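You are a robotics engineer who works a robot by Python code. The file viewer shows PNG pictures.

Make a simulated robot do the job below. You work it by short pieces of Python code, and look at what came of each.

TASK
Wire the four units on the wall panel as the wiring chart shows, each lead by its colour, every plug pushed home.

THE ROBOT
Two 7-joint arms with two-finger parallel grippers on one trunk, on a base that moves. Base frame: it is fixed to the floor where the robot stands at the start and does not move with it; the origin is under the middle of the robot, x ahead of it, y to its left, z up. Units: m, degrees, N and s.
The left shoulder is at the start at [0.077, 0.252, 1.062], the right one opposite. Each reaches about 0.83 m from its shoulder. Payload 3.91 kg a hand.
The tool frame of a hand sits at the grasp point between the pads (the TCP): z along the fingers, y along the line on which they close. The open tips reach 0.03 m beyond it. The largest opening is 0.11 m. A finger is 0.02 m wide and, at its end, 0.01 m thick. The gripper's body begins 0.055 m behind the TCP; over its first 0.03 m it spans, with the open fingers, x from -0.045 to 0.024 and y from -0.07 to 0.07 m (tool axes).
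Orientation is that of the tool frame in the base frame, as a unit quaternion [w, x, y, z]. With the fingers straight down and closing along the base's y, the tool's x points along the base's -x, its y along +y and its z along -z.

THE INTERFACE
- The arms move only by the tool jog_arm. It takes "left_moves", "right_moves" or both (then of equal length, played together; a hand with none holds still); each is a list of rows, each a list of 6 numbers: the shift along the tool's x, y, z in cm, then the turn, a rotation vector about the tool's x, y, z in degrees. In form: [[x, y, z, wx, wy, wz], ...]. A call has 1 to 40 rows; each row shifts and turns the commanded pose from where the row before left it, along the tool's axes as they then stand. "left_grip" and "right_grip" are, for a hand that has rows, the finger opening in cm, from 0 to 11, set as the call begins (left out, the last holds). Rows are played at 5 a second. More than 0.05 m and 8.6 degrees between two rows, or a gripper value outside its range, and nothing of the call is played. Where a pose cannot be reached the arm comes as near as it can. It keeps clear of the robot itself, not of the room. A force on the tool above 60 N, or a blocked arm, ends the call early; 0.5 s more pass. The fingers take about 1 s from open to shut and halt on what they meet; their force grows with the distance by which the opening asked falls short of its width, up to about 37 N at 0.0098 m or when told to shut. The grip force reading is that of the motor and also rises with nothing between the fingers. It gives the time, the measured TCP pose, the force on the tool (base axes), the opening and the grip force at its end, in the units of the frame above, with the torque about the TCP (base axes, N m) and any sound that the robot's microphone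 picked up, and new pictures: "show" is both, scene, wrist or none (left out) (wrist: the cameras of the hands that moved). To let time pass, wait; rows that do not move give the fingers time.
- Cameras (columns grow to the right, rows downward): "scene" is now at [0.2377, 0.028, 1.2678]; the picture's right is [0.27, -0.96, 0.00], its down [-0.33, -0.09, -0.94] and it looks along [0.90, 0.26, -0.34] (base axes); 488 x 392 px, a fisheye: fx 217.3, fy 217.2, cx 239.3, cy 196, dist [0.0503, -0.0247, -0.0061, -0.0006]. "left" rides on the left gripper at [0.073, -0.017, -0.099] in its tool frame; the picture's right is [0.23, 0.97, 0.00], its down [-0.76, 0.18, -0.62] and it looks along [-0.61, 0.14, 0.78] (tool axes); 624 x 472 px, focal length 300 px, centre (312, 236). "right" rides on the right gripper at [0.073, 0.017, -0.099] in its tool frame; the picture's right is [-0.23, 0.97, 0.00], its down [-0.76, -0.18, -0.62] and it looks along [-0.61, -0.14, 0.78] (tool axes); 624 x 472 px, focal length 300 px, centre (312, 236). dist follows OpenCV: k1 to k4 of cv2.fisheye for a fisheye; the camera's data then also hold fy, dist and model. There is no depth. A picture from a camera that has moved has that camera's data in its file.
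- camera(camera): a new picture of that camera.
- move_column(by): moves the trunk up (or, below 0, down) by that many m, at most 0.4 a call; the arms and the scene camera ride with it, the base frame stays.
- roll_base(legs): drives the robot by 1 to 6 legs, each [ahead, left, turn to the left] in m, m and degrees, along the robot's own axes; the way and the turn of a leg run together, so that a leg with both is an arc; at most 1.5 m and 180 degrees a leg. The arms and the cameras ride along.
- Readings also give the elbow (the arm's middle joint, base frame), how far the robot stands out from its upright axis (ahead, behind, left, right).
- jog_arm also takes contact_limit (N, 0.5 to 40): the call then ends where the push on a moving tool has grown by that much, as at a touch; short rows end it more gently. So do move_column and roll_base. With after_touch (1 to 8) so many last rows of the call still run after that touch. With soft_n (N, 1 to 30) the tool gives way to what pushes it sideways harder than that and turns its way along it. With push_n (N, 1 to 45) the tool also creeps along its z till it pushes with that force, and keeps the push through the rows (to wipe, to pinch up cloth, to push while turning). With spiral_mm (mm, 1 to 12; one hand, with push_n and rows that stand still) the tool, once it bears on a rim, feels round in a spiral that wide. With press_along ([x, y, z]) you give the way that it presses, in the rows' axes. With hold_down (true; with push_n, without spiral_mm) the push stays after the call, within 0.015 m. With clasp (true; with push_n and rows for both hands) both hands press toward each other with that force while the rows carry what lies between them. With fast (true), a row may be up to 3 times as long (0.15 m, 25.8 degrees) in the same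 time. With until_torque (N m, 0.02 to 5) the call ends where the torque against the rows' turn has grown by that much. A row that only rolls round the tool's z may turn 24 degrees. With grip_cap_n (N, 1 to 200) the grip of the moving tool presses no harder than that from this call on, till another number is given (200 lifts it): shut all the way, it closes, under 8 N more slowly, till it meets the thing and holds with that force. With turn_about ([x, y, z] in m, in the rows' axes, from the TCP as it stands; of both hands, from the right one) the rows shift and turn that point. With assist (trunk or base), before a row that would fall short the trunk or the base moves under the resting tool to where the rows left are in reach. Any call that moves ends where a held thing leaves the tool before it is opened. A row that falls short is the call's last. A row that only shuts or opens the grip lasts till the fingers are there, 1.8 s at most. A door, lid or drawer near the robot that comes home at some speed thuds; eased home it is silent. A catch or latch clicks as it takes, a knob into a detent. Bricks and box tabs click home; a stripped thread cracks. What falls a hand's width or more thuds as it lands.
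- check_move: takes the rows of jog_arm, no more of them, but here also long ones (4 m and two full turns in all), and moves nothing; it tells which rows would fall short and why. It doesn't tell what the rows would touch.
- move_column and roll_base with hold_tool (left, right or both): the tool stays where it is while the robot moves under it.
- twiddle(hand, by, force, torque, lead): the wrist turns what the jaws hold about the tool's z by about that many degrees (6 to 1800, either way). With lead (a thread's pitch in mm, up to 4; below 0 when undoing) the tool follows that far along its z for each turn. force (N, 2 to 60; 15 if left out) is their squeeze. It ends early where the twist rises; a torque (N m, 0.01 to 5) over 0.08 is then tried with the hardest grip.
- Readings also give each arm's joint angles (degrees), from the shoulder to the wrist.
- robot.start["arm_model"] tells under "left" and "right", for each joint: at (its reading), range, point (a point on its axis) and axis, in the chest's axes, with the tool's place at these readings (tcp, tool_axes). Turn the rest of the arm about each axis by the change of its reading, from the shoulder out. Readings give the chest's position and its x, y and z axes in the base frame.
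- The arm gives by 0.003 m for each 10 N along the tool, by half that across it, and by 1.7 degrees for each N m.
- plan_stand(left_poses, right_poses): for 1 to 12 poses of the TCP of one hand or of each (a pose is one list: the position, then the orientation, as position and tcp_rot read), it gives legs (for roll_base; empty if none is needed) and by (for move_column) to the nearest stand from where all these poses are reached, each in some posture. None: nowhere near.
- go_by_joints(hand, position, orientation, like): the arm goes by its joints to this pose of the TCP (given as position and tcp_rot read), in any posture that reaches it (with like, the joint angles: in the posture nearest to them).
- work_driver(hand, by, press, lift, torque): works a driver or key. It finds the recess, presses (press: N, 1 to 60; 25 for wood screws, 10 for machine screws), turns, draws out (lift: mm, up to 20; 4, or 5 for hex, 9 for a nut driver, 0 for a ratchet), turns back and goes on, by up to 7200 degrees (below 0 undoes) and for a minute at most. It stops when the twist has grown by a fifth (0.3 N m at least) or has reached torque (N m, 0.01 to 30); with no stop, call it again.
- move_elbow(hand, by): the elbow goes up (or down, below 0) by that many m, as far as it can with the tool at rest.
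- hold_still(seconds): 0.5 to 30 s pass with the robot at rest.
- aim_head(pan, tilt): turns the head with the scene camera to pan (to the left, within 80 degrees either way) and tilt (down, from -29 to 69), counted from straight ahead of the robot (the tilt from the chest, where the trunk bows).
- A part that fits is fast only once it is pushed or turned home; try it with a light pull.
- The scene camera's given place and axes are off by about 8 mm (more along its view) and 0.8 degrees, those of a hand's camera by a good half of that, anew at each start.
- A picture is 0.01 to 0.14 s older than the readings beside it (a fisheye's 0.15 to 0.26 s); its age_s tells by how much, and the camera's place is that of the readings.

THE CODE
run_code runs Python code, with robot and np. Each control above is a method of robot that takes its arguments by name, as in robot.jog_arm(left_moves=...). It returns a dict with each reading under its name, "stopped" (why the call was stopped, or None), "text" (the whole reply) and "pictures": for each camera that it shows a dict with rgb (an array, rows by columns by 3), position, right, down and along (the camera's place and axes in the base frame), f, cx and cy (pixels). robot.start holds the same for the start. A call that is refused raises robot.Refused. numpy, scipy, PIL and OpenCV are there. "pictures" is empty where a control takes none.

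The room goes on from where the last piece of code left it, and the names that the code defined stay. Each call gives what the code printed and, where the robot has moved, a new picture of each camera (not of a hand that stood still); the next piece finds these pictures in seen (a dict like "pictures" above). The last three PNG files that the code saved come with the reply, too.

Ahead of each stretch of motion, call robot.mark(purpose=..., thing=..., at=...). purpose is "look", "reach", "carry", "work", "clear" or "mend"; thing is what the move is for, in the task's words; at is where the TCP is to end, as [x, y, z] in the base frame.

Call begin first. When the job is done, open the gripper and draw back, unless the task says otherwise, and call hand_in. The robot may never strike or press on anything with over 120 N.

Request:
begin()

```text
The code runs in /workdir/runs/start0.
t: 0.0
left_position: [0.3623, 0.3545, 1.1238]
left_tcp_rot: [0.0, 0.001, 1.0, 0.0]
left_ft_force: [-0.1, -0.1, 1.0]
left_wrist_torque: [-0.01, 0.02, 0.02]
left_gripper_width: 0.1101
left_grip_force: 0.1
left_joint angles: [26.4, 120.2, 36.2, 115.2, 130.1, -99.8, 40.3]
left_elbow: [0.1203, 0.5302, 1.2422]
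right_position: [0.3646, -0.0179, 1.2174]
right_tcp_rot: [0.001, 0.001, 1.0, 0.0]
right_ft_force: [0.6, 0.3, -0.5]
right_wrist_torque: [-0.02, -0.01, 0.01]
right_gripper_width: 0.11
right_grip_force: 0.1
right_joint angles: [157.1, 11.1, -69.2, 86.8, -53.6, 115.2, -89.4]
right_elbow: [0.3412, -0.2885, 1.2602]
trunk travel left (down, up): [-0.325, 0.189]
robot x, y, heading: [-0.001, 0.0026, 0.0]
stands out: [0.43, 0.311, 0.611, 0.36]
chest position: [0.0611, 0.001, 1.0731]
chest axes: [[0.8457, 0.0, -0.5337], [0.0, 1.0, 0.0], [0.5337, 0.0, 0.8457]]
head pan, tilt: [15.8, 20.1]
at 0 s; pictures: scene, right, left
```

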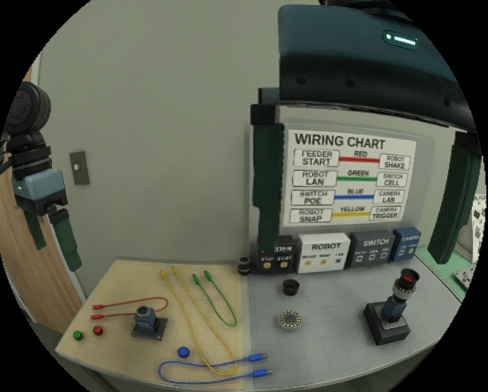

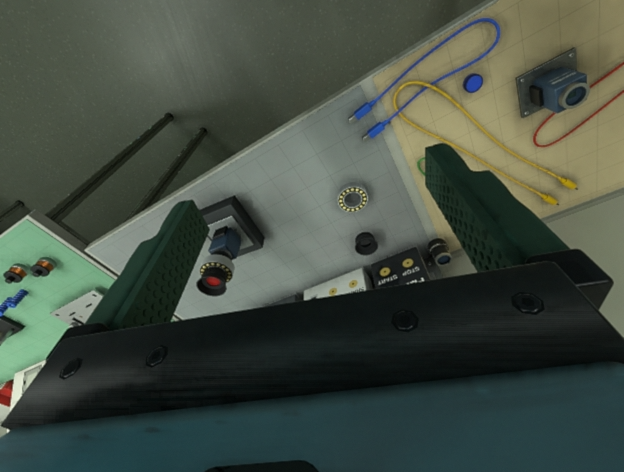

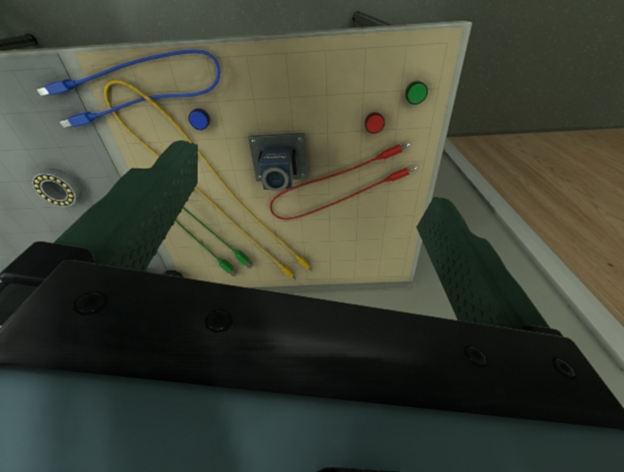

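```python
import json, os
from PIL import Image
import cv2
print(os.getcwd())
for k,v in robot.start.items():
    if k=='pictures':
        for c,p in v.items():
            print(c,{kk:(vv.shape if kk=='rgb' else vv) for kk,vv in p.items()})
    elif k!='text': print(k,v)
P=robot.start['pictures']
def save(rgb,name,box=None,s=3):
    im=Image.fromarray(np.asarray(rgb).astype(np.uint8))
    if box: im=im.crop(box)
    im=im.resize((int(im.width*s),int(im.height*s)),Image.BICUBIC); im.save(name)
save(P['scene']['rgb'],'a.png',(230,110,460,350),5)
save(P['scene']['rgb'],'b.png',(50,240,300,392),5)
print([m for m in dir(robot) if not m.startswith('_')])
```

```text
/workdir/runs/start0
stopped None
t 0.0
left_position [0.3623, 0.3545, 1.1238]
left_tcp_rot [0.0, 0.001, 1.0, 0.0]
left_ft_force [-0.1, -0.1, 1.0]
left_wrist_torque [-0.01, 0.02, 0.02]
left_gripper_width 0.1101
left_grip_force 0.1
left_joint angles [26.4, 120.2, 36.2, 115.2, 130.1, -99.8, 40.3]
left_elbow [0.1203, 0.5302, 1.2422]
right_position [0.3646, -0.0179, 1.2174]
right_tcp_rot [0.001, 0.001, 1.0, 0.0]
right_ft_force [0.6, 0.3, -0.5]
right_wrist_torque [-0.02, -0.01, 0.01]
right_gripper_width 0.11
right_grip_force 0.1
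right_joint angles [157.1, 11.1, -69.2, 86.8, -53.6, 115.2, -89.4]
right_elbow [0.3412, -0.2885, 1.2602]
trunk travel left (down, up) [-0.325, 0.189]
robot x, y, heading [-0.001, 0.0026, 0.0]
stands out [0.43, 0.311, 0.611, 0.36]
chest position [0.0611, 0.001, 1.0731]
chest axes [[0.8457, 0.0, -0.5337], [0.0, 1.0, 0.0], [0.5337, 0.0, 0.8457]]
head pan, tilt [15.8, 20.1]
scene {'position': array([0.2377, 0.028 , 1.2678]), 'right': array([ 0.2724, -0.9622,  0.    ]), 'down': array([-0.3299, -0.0934, -0.9394]), 'along': array([ 0.9038,  0.2559, -0.3429]), 'f': 217.3, 'cx': 239.3, 'cy': 196.0, 'fy': 217.2, 'dist': array([ 0.0503, -0.0247, -0.0061, -0.0006]), 'model': 'fisheye', 'age_s': 0.245, 'rgb': (392, 488, 3)}
right {'position': array([2.9110e-01, 3.0000e-04, 1.3164e+00]), 'right': array([0.2264, 0.974 , 0.001 ]), 'down': array([ 0.761 , -0.1775,  0.6241]), 'along': array([ 0.6081, -0.1405, -0.7814]), 'f': 299.9, 'cx': 312.0, 'cy': 236.0, 'age_s': 0.026, 'rgb': (472, 624, 3)}
left {'position': array([0.2888, 0.3368, 1.2221]), 'right': array([-2.277e-01,  9.737e-01, -5.000e-04]), 'down': array([0.7612, 0.1784, 0.6234]), 'along': array([ 0.6072,  0.1416, -0.7819]), 'f': 299.9, 'cx': 312.0, 'cy': 236.0, 'age_s': 0.043, 'rgb': (472, 624, 3)}
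arm_model {'left': {'at': [26.43, 120.23, 36.18, 115.25, 130.08, -99.85, 40.33], 'range': [[-66.0, 170.0], [-23.0, 147.0], [-147.0, 147.0], [2.0, 144.0], [-164.0, 164.0], [-115.0, 115.0], [-172.0, 172.0]], 'point': [[0.02, 0.182, 0.0], [0.02, 0.252, 0.0], [-0.0024, 0.3383, 0.045], [-0.0397, 0.5306, 0.1745], [0.014, 0.4876, 0.2509], [0.1277, 0.3544, 0.3649], [0.157, 0.3545, 0.3183]], 'axis': [[0.0, -1.0, 0.0], [0.8955, 0.0, 0.4451], [0.2241, -0.864, -0.4509], [0.839, 0.4064, -0.3617], [-0.544, 0.6374, -0.5457], [-0.547, -0.7626, -0.3454], [-0.5339, 0.0, 0.8456]], 'slides': [False, False, False, False, False, False, False], 'tcp': [0.2291, 0.3545, 0.2042], 'tool_axes': [[-0.8456, -0.0004, -0.5339], [-0.0004, 1.0, -0.0002], [0.5339, 0.0, -0.8456]]}, 'right': {'at': [157.07, 11.13, -69.17, 86.8, -53.65, 115.16, -89.4], 'range': [[-66.0, 170.0], [-23.0, 147.0], [-147.0, 147.0], [2.0, 144.0], [-164.0, 164.0], [-115.0, 115.0], [-172.0, 172.0]], 'point': [[0.02, -0.182, 0.0], [0.02, -0.252, 0.0], [0.0582, -0.2713, 0.0902], [0.1395, -0.2887, 0.3099], [0.1283, -0.2071, 0.3713], [0.0791, -0.018, 0.4454], [0.1085, -0.018, 0.3989]], 'axis': [[0.0, -1.0, 0.0], [0.9209, 0.0, -0.3897], [0.3824, -0.193, 0.9036], [-0.8875, -0.3489, 0.301], [-0.2354, 0.9049, 0.3546], [-0.8451, -0.0104, -0.5345], [0.5345, 0.0004, -0.8452]], 'slides': [False, False, False, False, False, False, False], 'tcp': [0.1807, -0.018, 0.2848], 'tool_axes': [[-0.8452, 0.0001, -0.5345], [-0.0002, 1.0, 0.0004], [0.5345, 0.0004, -0.8452]]}}
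['Refused', 'start']
at 0 s; pictures: a.png, b.png
```

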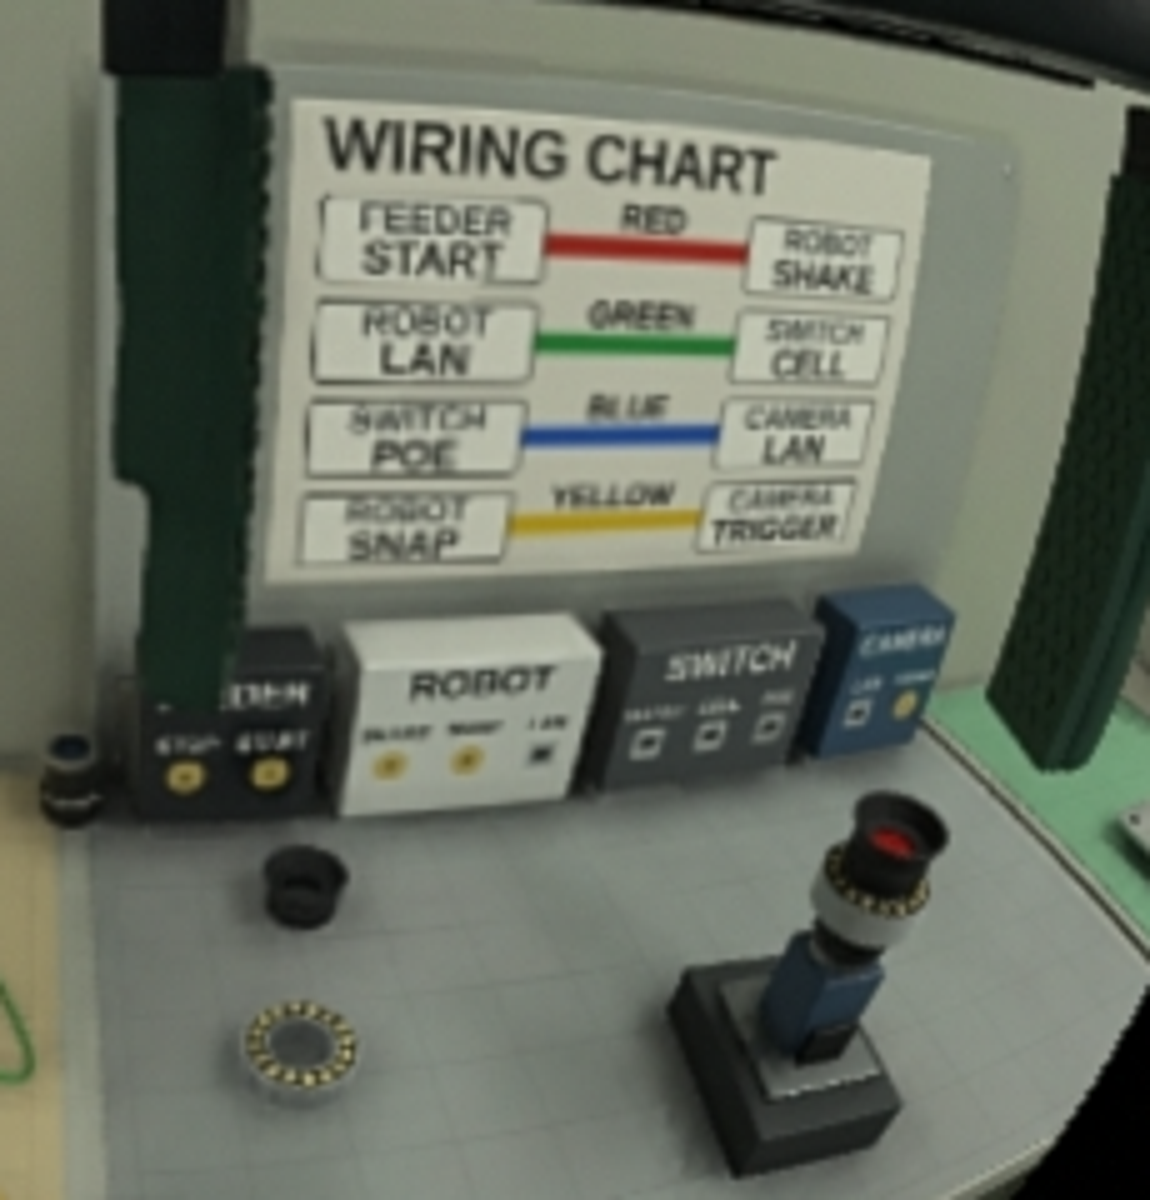

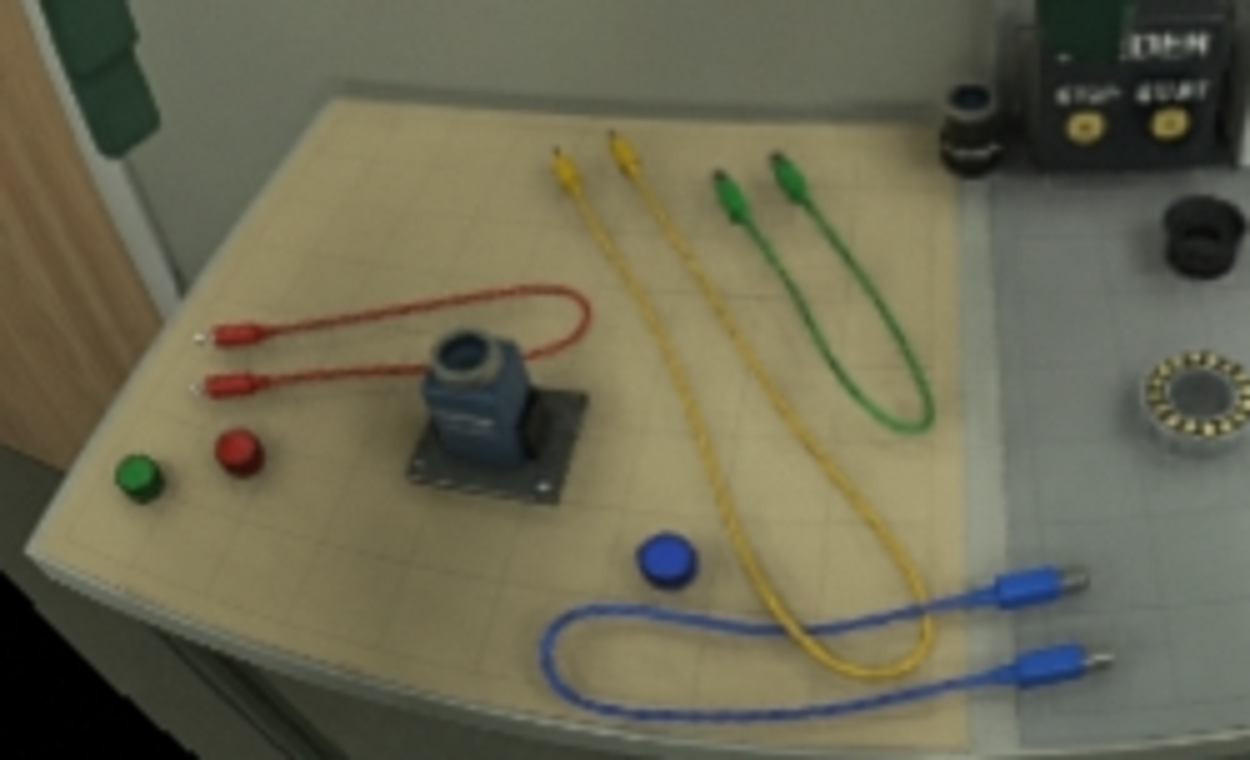

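```python
from scipy.spatial.transform import Rotation as Rot
from scipy.optimize import least_squares
np.set_printoptions(precision=4,suppress=True,linewidth=150)
def ray(p,u,v):
    if p.get('model')=='fisheye':
        K=np.array([[p['f'],0,p['cx']],[0,p['fy'],p['cy']],[0,0,1]])
        xd=(u-p['cx'])/p['f']; yd=(v-p['cy'])/p['fy']; rd=np.hypot(xd,yd)
        k=p['dist']; th=rd
        for i in range(30):
            f=th*(1+k[0]*th**2+k[1]*th**4+k[2]*th**6+k[3]*th**8)-rd
            df=1+3*k[0]*th**2+5*k[1]*th**4+7*k[2]*th**6+9*k[3]*th**8
            th-=f/df
        d=np.array([np.sin(th)*xd/max(rd,1e-9),np.sin(th)*yd/max(rd,1e-9),np.cos(th)])
    else:
        d=np.array([(u-p['cx'])/p['f'],(v-p['cy'])/p['f'],1.0])
    w=d[0]*np.array(p['right'])+d[1]*np.array(p['down'])+d[2]*np.array(p['along'])
    return np.array(p['position']),w/np.linalg.norm(w)
def proj(p,X):
    d=np.array(X)-np.array(p['position'])
    x,y,z=d@np.array(p['right']),d@np.array(p['down']),d@np.array(p['along'])
    if p.get('model')=='fisheye':
        r=np.hypot(x,y); th=np.arctan2(r,z); k=p['dist']
        rd=th*(1+k[0]*th**2+k[1]*th**4+k[2]*th**6+k[3]*th**8)
        return np.array([p['cx']+p['f']*rd*x/r,p['cy']+p['fy']*rd*y/r])
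    return np.array([p['cx']+p['f']*x/z,p['cy']+p['f']*y/z])
def tri(obs):
    A=np.zeros((3,3));b=np.zeros(3)
    for p,u,v in obs:
        o,d=ray(p,u,v);M=np.eye(3)-np.outer(d,d);A+=M;b+=M@o
    X=np.linalg.solve(A,b)
    return X,[np.round(proj(p,X)-[u,v],1) for p,u,v in obs]
def onplane(p,u,v,ax,val):
    o,d=ray(p,u,v);return o+d*(val-o[ax])/d[ax]
S0,L0,R0=P['scene'],P['left'],P['right']
def sb(x,y): return (S0,50+x/5-.5,240+y/5-.5)
def sa(x,y): return (S0,230+x/5-.5,110+y/5-.5)
print('bluecap',tri([sb(668,555),(L0,198,117),(R0,475,82)]))
print('redcap',tri([sb(238,445),(L0,375,122)]))
print('greencap',tri([sb(138,470),(L0,417,92)]))
print('ring',tri([sa(300,1043),(L0,53,188),(R0,352,198)]))
print('blue1',tri([sb(1030,587),(L0,79,120),(R0,377,129)]))
print('blue2',tri([sb(1050,665),(L0,57,88),(R0,363,110)]))
print('y1',tri([sb(567,172),(L0,304,263),(R0,568,183)]))
print('y2',tri([sb(623,152),(L0,287,272),(R0,549,199)]))
print('g1',tri([sb(730,197),(L0,243,258)]))
print('g2',tri([sb(790,178),(L0,227,267)]))
print('r1',tri([sb(235,335),(L0,399,175)]))
print('r2',tri([sb(230,385),(L0,391,152)]))
print('stop',tri([sa(186,777),(R0,408,264)]))
print('start',tri([sa(268,774),(R0,384,271)]))
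print('shake',tri([sa(390,765),(R0,353,284)]))
print('snap',tri([sa(466,760),(R0,333,292)]))
print('cyl',tri([sa(305,868),(R0,366,242)]))
print('camtop',tri([sa(893,838),(R0,212,281)]))
print('cam2top',tri([sb(465,350),(L0,276,178),(R0,575,96)]))
print('lens',tri([sa(70,748),(R0,444,258)]))
print('tablecorner',tri([sb(28,548),(L0,471,22)]),tri([sb(335,98),(L0,413,281)]))
save(L0['rgb'],'a.png',(20,30,460,300),3)
save(R0['rgb'],'b.png',(180,0,624,310),3)
```

```text
bluecap (array([0.4462, 0.2176, 0.8137]), [array([-1. ,  0.3]), array([-0.3,  1.4]), array([-1.3,  0.1])])
redcap (array([0.3989, 0.4491, 0.8106]), [array([-0.2,  0.3]), array([-0.4,  0.8])])
greencap (array([0.3513, 0.4876, 0.8108]), [array([-0.2,  0.2]), array([-0.4,  0.8])])
ring (array([0.6013, 0.005 , 0.8219]), [array([-0.9,  0.3]), array([-0.3,  1.4]), array([-1.2, -0.3])])
blue1 (array([0.4832, 0.0642, 0.8143]), [array([-1.2, -1. ]), array([-0. , -0.7]), array([-1.9, -0.1])])
blue2 (array([0.4476, 0.0463, 0.8131]), [array([-0.7, -1. ]), array([ 0.1, -0.6]), array([-1.4, -0.4])])
y1 (array([0.674 , 0.4107, 0.809 ]), [array([-0.8, -0.1]), array([-0.2, -1.1]), array([-1.1,  1.5])])
y2 (array([0.7025, 0.3834, 0.8117]), [array([-0.7,  0.1]), array([-0.2, -1.1]), array([-0.5,  1.5])])
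g1 (array([0.6918, 0.2977, 0.8076]), [array([-0. ,  0.1]), array([0. , 0.1])])
g2 (array([0.7223, 0.2698, 0.8072]), [array([ 0. , -0.1]), array([ 0.1, -0.2])])
r1 (array([0.4636, 0.5142, 0.806 ]), [array([ 0.3, -0.5]), array([ 0.4, -1.2])])
r2 (array([0.4325, 0.4881, 0.8063]), [array([ 0.3, -0.4]), array([ 0.4, -0.9])])
stop (array([0.77  , 0.0954, 0.8532]), [array([-1.1, -0.8]), array([-2. , -0.6])])
start (array([0.7727, 0.0447, 0.861 ]), [array([-0.7, -0.4]), array([-1.1, -0.3])])
shake (array([ 0.7902, -0.0269,  0.8669]), [array([-1.1, -0.7]), array([-1.8, -0.6])])
snap (array([ 0.8123, -0.0758,  0.8613]), [array([-1.2, -0.8]), array([-1.9, -0.7])])
cyl (array([0.6545, 0.0162, 0.895 ]), [array([-0.5, -0.3]), array([-0.7, -0.2])])
camtop (array([ 0.6028, -0.2415,  0.9826]), [array([-1.4, -0.6]), array([-2.3, -0.6])])
cam2top (array([0.4805, 0.3327, 0.8689]), [array([-0.5,  0.5]), array([-0.3,  0.6]), array([-0.4,  0.7])])
lens (array([0.7357, 0.1585, 0.8868]), [array([-0.7, -0.5]), array([-1.4, -0.3])])
tablecorner (array([0.2697, 0.5212, 0.7953]), [array([-0.2,  0.1]), array([-0.4,  0.7])]) (array([0.6959, 0.6507, 0.7861]), [array([ 0.1, -0.2]), array([ 0.1, -0.4])])
at 0 s; pictures: a.png, b.png
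```

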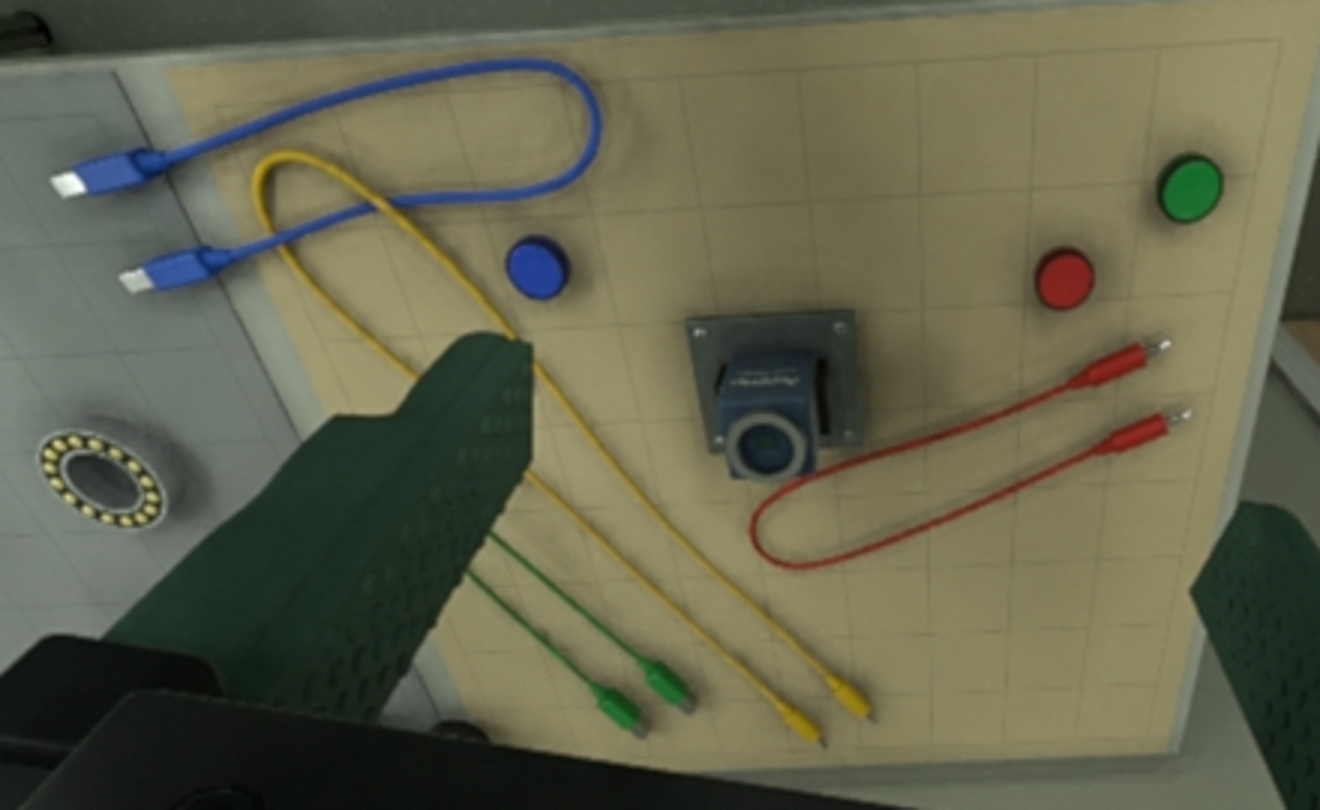

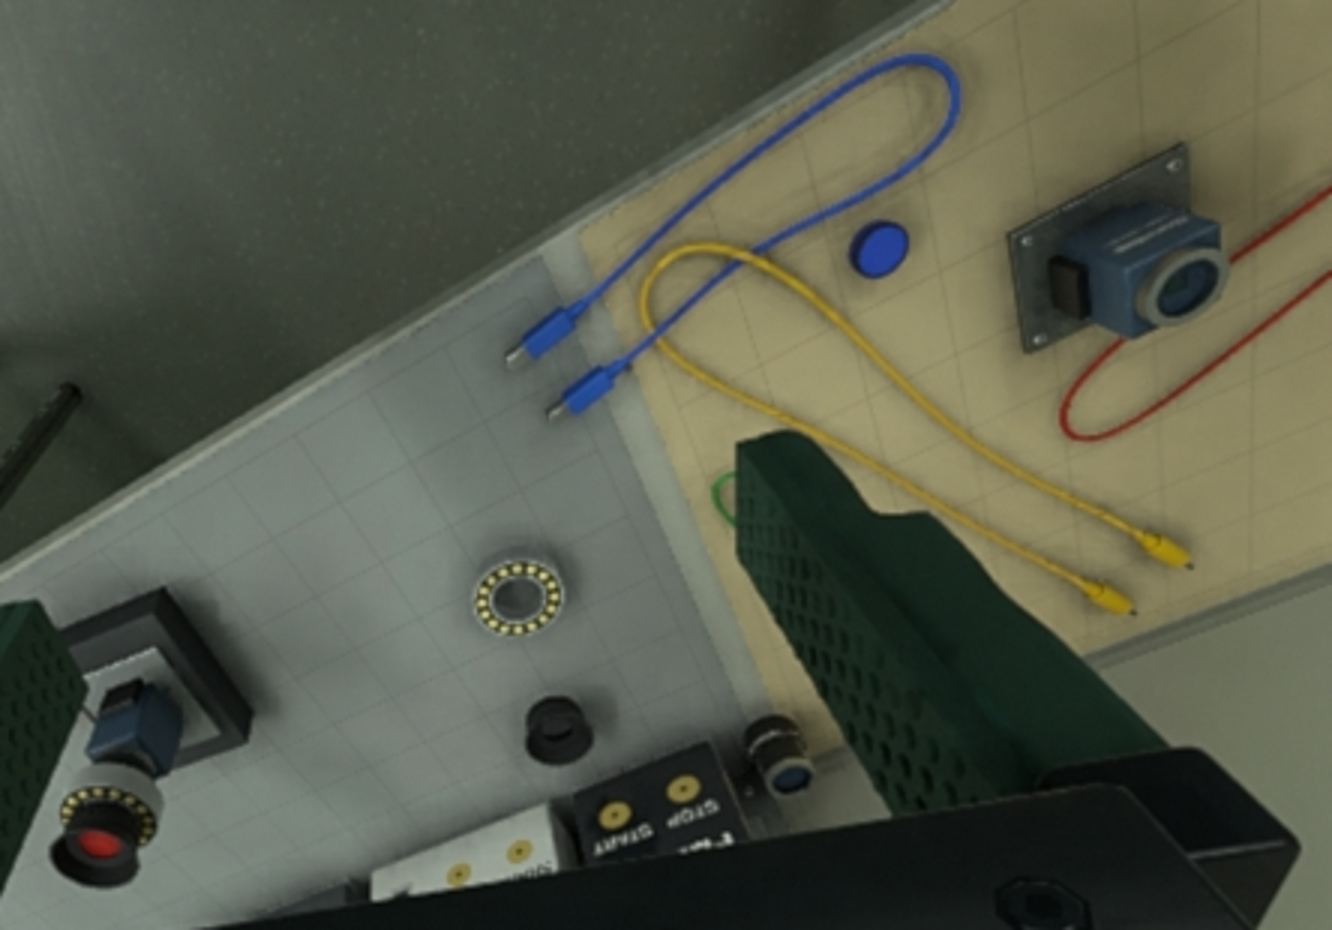

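```python
def projN(p,X):
    d=X-np.array(p['position'])
    x,y,z=d@np.array(p['right']),d@np.array(p['down']),d@np.array(p['along'])
    if p.get('model')=='fisheye':
        r=np.hypot(x,y)+1e-12; th=np.arctan2(r,z); k=p['dist']
        rd=th*(1+k[0]*th**2+k[1]*th**4+k[2]*th**6+k[3]*th**8)
        return p['cx']+p['f']*rd*x/r,p['cy']+p['fy']*rd*y/r
    z=np.where(z<1e-3,1e-3,z)
    return p['cx']+p['f']*x/z,p['cy']+p['f']*y/z
from PIL import ImageDraw
TH=np.radians(16.5)
def Rz(a): return np.array([[np.cos(a),-np.sin(a),0],[np.sin(a),np.cos(a),0],[0,0,1]])
def T2B(X): return np.asarray(X)@Rz(TH).T
def B2T(X): return np.asarray(X)@Rz(TH)
def top(p,z,xr,yr,res=0.001,grid=0.05,name=None):
    xs=np.arange(xr[1],xr[0],-res); ys=np.arange(yr[1],yr[0],-res)
    Y,X=np.meshgrid(ys,xs); W=T2B(np.stack([X,Y,np.full_like(X,z)],-1))
    u,v=projN(p,W)
    im=cv2.remap(np.asarray(p['rgb']).astype(np.uint8),u.astype(np.float32),v.astype(np.float32),cv2.INTER_CUBIC)
    im=Image.fromarray(im); d=ImageDraw.Draw(im)
    if grid:
        for gx in np.arange(np.ceil(xr[0]/grid)*grid,xr[1],grid):
            r=(xr[1]-gx)/res; d.text((0,r-5),'%.3f'%gx,fill=(255,0,255))
            for gy in np.arange(np.ceil(yr[0]/grid)*grid,yr[1],grid):
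                c=(yr[1]-gy)/res; d.line((c-2,r,c+2,r),fill=(255,0,255)); d.line((c,r-2,c,r+2),fill=(255,0,255))
        for gy in np.arange(np.ceil(yr[0]/grid)*grid,yr[1],grid):
            c=(yr[1]-gy)/res; d.text((c-12,0),'%.3f'%gy,fill=(255,0,255))
    if name: im.save(name)
    return im
top(S0,0.802,(0.35,0.95),(-0.75,0.5),name='a.png');top(L0,0.802,(0.35,0.95),(-0.75,0.5),name='b.png');top(R0,0.802,(0.35,0.95),(-0.75,0.5),name='c.png')
```

```text
at 0 s; pictures: a.png, b.png, c.png
```

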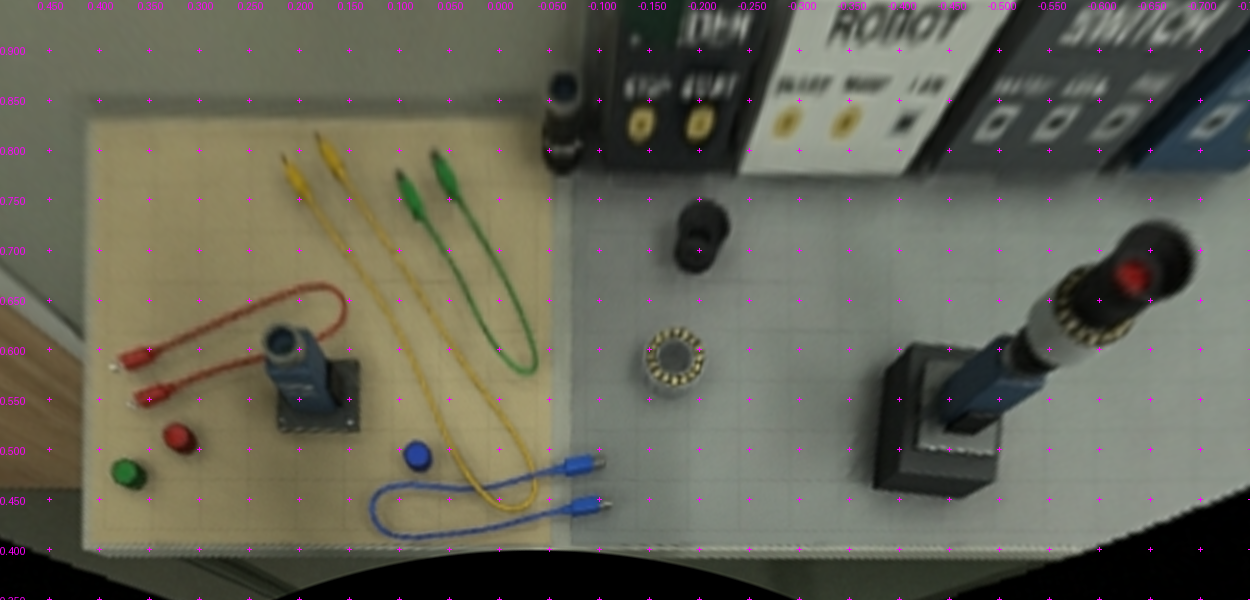

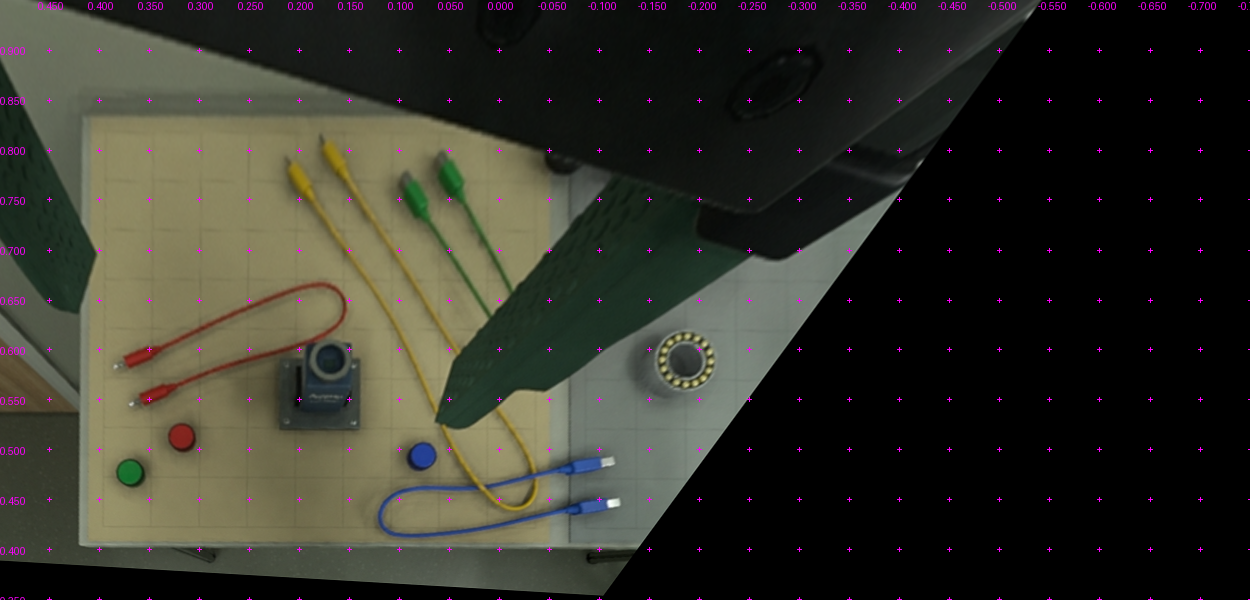

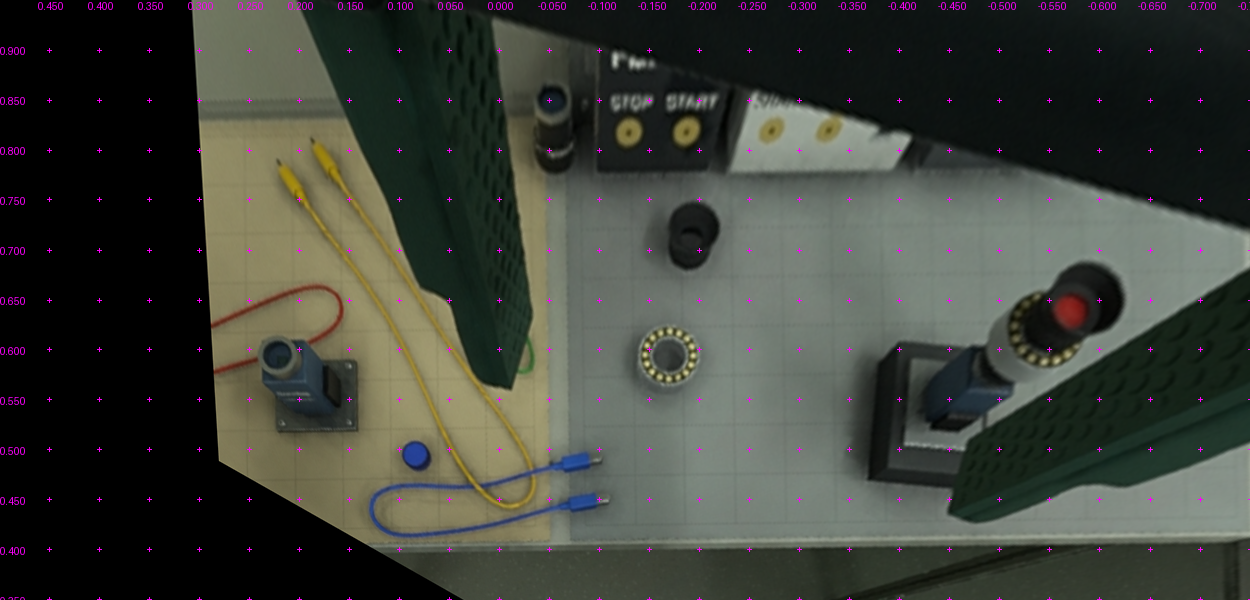

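```python
def front(p,x,yr,zr,res=0.0005,grid=0.025,name=None):
    zs=np.arange(zr[1],zr[0],-res); ys=np.arange(yr[1],yr[0],-res)
    Y,Z=np.meshgrid(ys,zs); W=T2B(np.stack([np.full_like(Y,x),Y,Z],-1))
    u,v=projN(p,W)
    im=cv2.remap(np.asarray(p['rgb']).astype(np.uint8),u.astype(np.float32),v.astype(np.float32),cv2.INTER_CUBIC)
    im=Image.fromarray(im); d=ImageDraw.Draw(im)
    if grid:
        for gz in np.arange(np.ceil(zr[0]/grid)*grid,zr[1],grid):
            r=(zr[1]-gz)/res; d.text((0,r-5),'%.3f'%gz,fill=(255,0,255))
            for gy in np.arange(np.ceil(yr[0]/grid)*grid,yr[1],grid):
                c=(yr[1]-gy)/res; d.line((c-2,r,c+2,r),fill=(255,0,255)); d.line((c,r-2,c,r+2),fill=(255,0,255))
        for gy in np.arange(np.ceil(yr[0]/grid)*grid,yr[1],grid):
            c=(yr[1]-gy)/res; d.text((c-12,0),'%.3f'%gy,fill=(255,0,255))
    if name: im.save(name)
    return im
front(S0,0.778,(-0.8,-0.03),(0.78,0.95),name='a.png');front(R0,0.778,(-0.8,-0.03),(0.78,0.95),name='b.png')
front(S0,0.83,(-0.8,-0.03),(0.88,1.25),res=0.0007,grid=0,name='c.png')
```

```text
at 0 s; pictures: a.png, b.png, c.png
```

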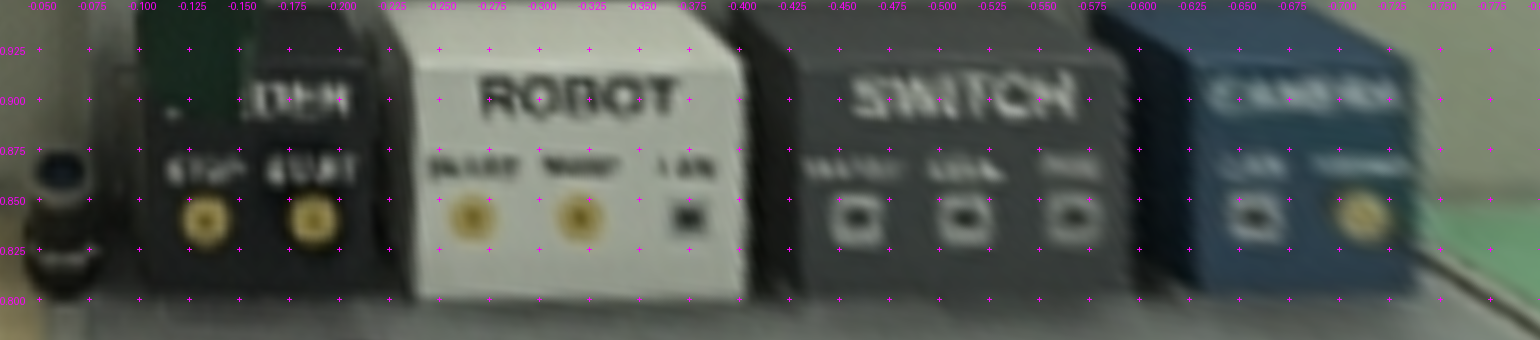

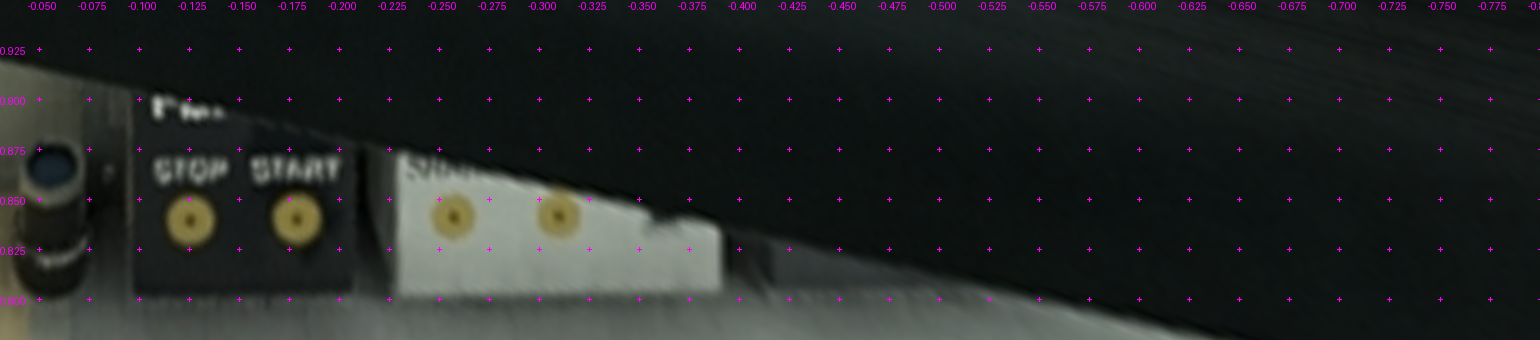

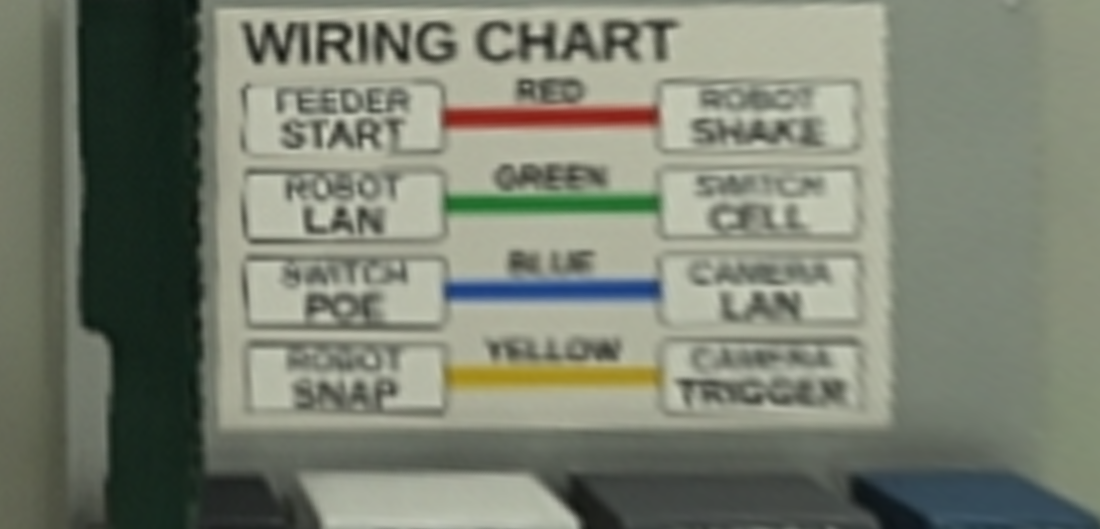

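```python
def q2R(q): return Rot.from_quat([q[1],q[2],q[3],q[0]]).as_matrix()
def R2q(R):
    x,y,z,w=Rot.from_matrix(R).as_quat(); return [float(w),float(x),float(y),float(z)]
def toolR(yaw,tilt,roll=0):
    # yaw in table frame (deg): direction the plug points; tilt: fingers lean forward
    t=np.radians(tilt)
    R=np.array([[-np.cos(t),0,np.sin(t)],[0,1,0],[-np.sin(t),0,-np.cos(t)]])
    R=Rot.from_euler('x',roll,degrees=True).as_matrix()@R
    return Rz(TH+np.radians(yaw))@R
GZ=0.026
def poseG(G,yaw,tilt,gz=GZ):
    R=toolR(yaw,tilt); return T2B(G)-R[:,2]*gz,R
def pl(pr): return [float(x) for x in pr[0]]+R2q(pr[1])
tests={'green':([poseG([.757,.086,.807],25,15)],[poseG([.775,.052,.807],25,15)]),
'yellow':([poseG([.772,.203,.807],30,20)],[poseG([.795,.168,.807],25,25)]),
'red':([poseG([.552,.348,.807],110,15)],[poseG([.59,.36,.807],110,15)]),
'blue':([poseG([.487,-.085,.807],-80,15)],[poseG([.445,-.092,.807],-80,15)]),
'gs':([poseG([.76,-.369,.84],0,15)],[poseG([.76,-.506,.84],0,15)]),
'ys':([poseG([.76,-.315,.84],0,15)],[poseG([.76,-.702,.84],0,15)]),
}
for k,(l,r) in tests.items():
    o=robot.plan_stand(left_poses=[pl(p) for p in l],right_poses=[pl(p) for p in r]); print(k,{a:b for a,b in o.items() if a!='text'},o['text'][:300])
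save(L0['rgb'],'a.png',(90,65,170,135),12)
save(R0['rgb'],'b.png',(380,65,460,135),12)
save(S0['rgb'],'c.png',(190,345,260,385),14)
```

```text
green {'stopped': None, 'legs': [[0.225, 0.15, 0.0]], 'by': 0.0, 'pictures': {}} legs: [[0.225, 0.15, 0.0]]
by: 0.0
yellow {'stopped': None, 'legs': [[0.225, 0.15, 0.0], [0.0, 0.0, 15.0]], 'by': 0.0, 'pictures': {}} legs: [[0.225, 0.15, 0.0], [0.0, 0.0, 15.0]]
by: 0.0
red {'stopped': None, 'legs': [[0.075, 0.225, 0.0], [0.0, 0.0, 30.0]], 'by': 0.0, 'pictures': {}} legs: [[0.075, 0.225, 0.0], [0.0, 0.0, 30.0]]
by: 0.0
blue {'stopped': None, 'legs': [], 'by': 0.0, 'pictures': {}} legs: []
by: 0.0
gs {'stopped': None, 'legs': [[0.3, -0.15, 0.0]], 'by': 0.0, 'pictures': {}} legs: [[0.3, -0.15, 0.0]]
by: 0.0
ys {'stopped': None, 'legs': [[0.3, -0.15, 0.0]], 'by': 0.0, 'pictures': {}} legs: [[0.3, -0.15, 0.0]]
by: 0.0
at 0 s; pictures: scene, a.png, b.png, c.png
```

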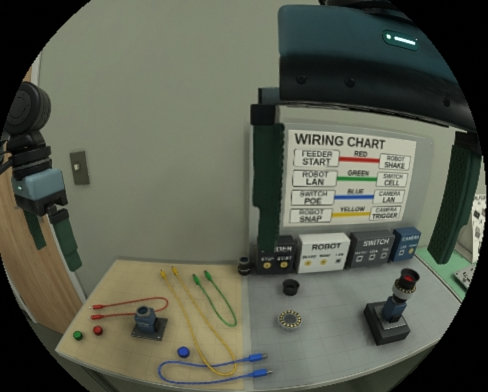

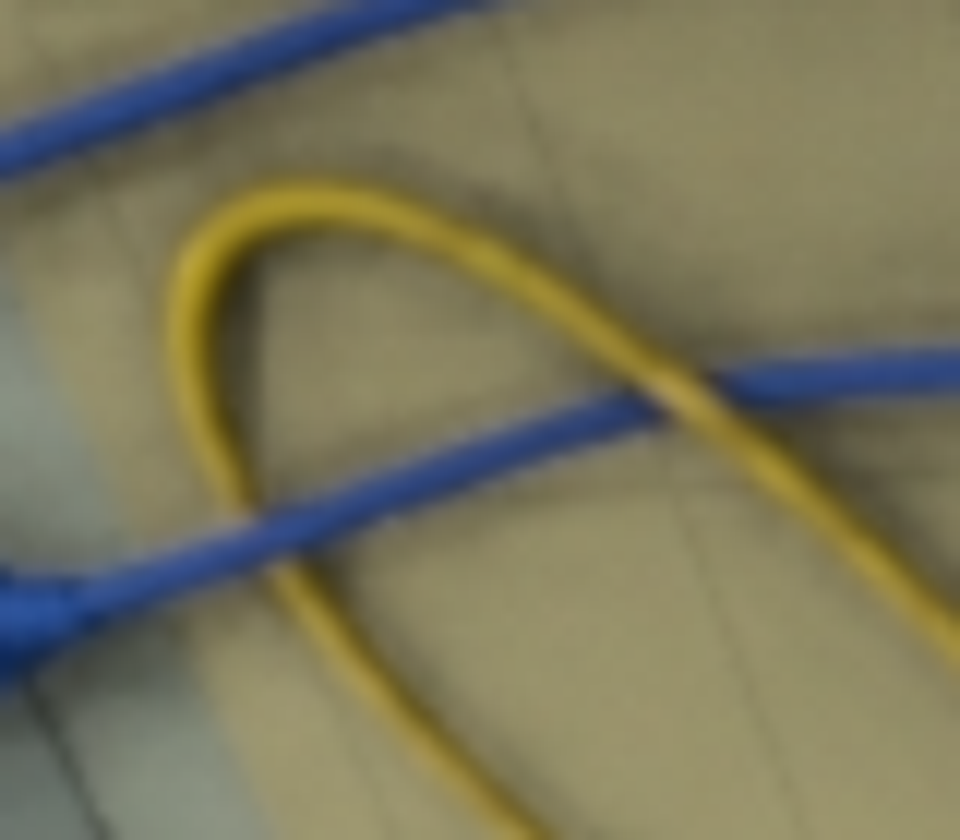

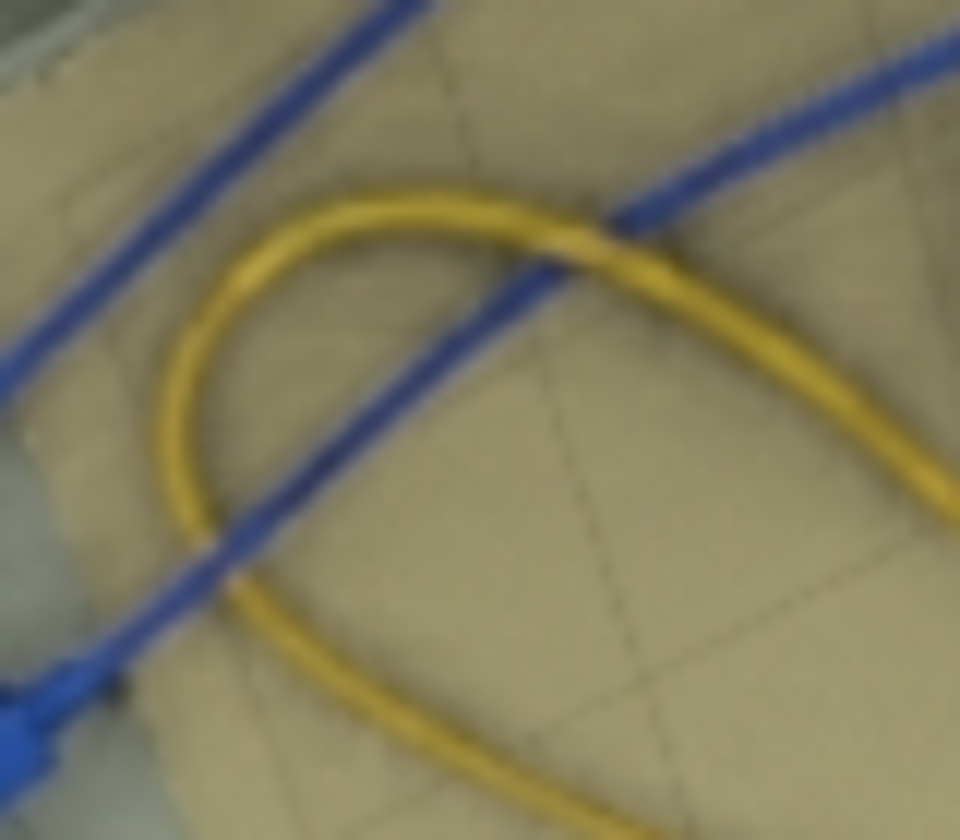

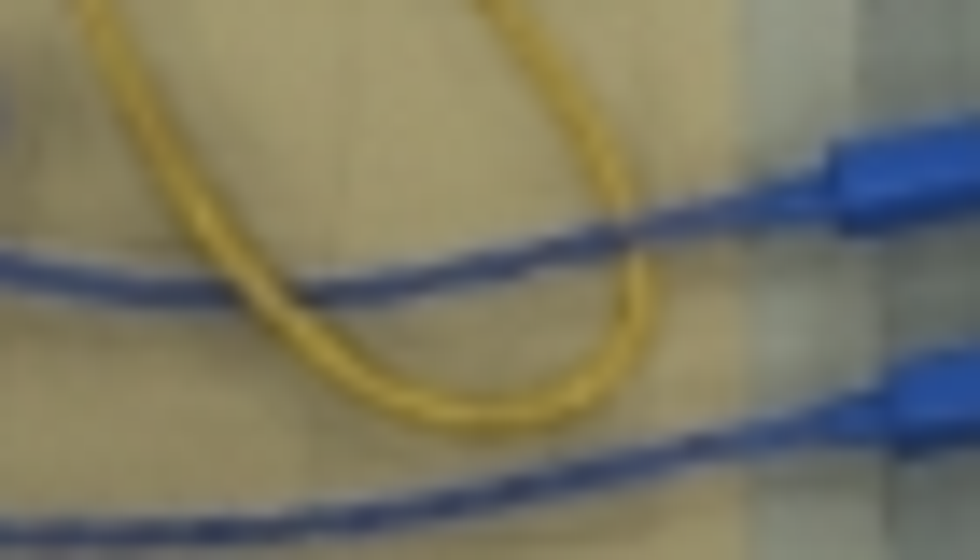

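```python
for p,u,v in [(L0,357,16),(L0,33,41),(R0,170,116),(R0,203,131),(R0,20,204)]:
    print(B2T(onplane(p,u,v,2,0.0)))
robot.mark(purpose='look',thing='the leads and the table edge',at=[0.3623,0.3545,1.1238])
r=robot.aim_head(pan=16,tilt=52)
print(r['text'])
S1=r['pictures']['scene']
save(S1['rgb'],'a.png',None,2.5)
top(S1,0.802,(0.3,0.9),(-0.65,0.5),name='b.png')
```

```text
[0.4303 0.3851 0.    ]
[ 0.4351 -0.723   0.    ]
[ 0.3272 -0.8028  0.    ]
[ 0.4449 -0.7249  0.    ]
[ 0.2637 -1.808   0.    ]
t: 1.0
left_position: [0.3623, 0.3545, 1.1238]
left_tcp_rot: [0.0, 0.001, 1.0, 0.0]
left_ft_force: [0.3, 0.5, 0.5]
left_wrist_torque: [0.02, 0.0, 0.01]
left_gripper_width: 0.1101
left_grip_force: 0.1
left_joint angles: [26.4, 120.2, 36.2, 115.3, 130.1, -99.8, 40.3]
left_elbow: [0.1203, 0.5302, 1.2422]
right_position: [0.3646, -0.0179, 1.2174]
right_tcp_rot: [0.001, 0.001, 1.0, 0.0]
right_ft_force: [0.8, -0.1, 0.4]
right_wrist_torque: [0.0, 0.0, 0.01]
right_gripper_width: 0.11
right_grip_force: 0.1
right_joint angles: [157.1, 11.1, -69.2, 86.8, -53.6, 115.2, -89.4]
right_elbow: [0.3412, -0.2885, 1.2602]
trunk travel left (down, up): [-0.325, 0.189]
robot x, y, heading: [-0.001, 0.0026, 0.0]
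stands out: [0.43, 0.311, 0.611, 0.36]
chest position: [0.0611, 0.001, 1.0731]
chest axes: [[0.8457, 0.0, -0.5336], [0.0, 1.0, 0.0], [0.5336, 0.0, 0.8457]]
head pan, tilt: [15.8, 21.7]
cut short: leg 1
at 1 s; pictures: scene, a.png, b.png
```

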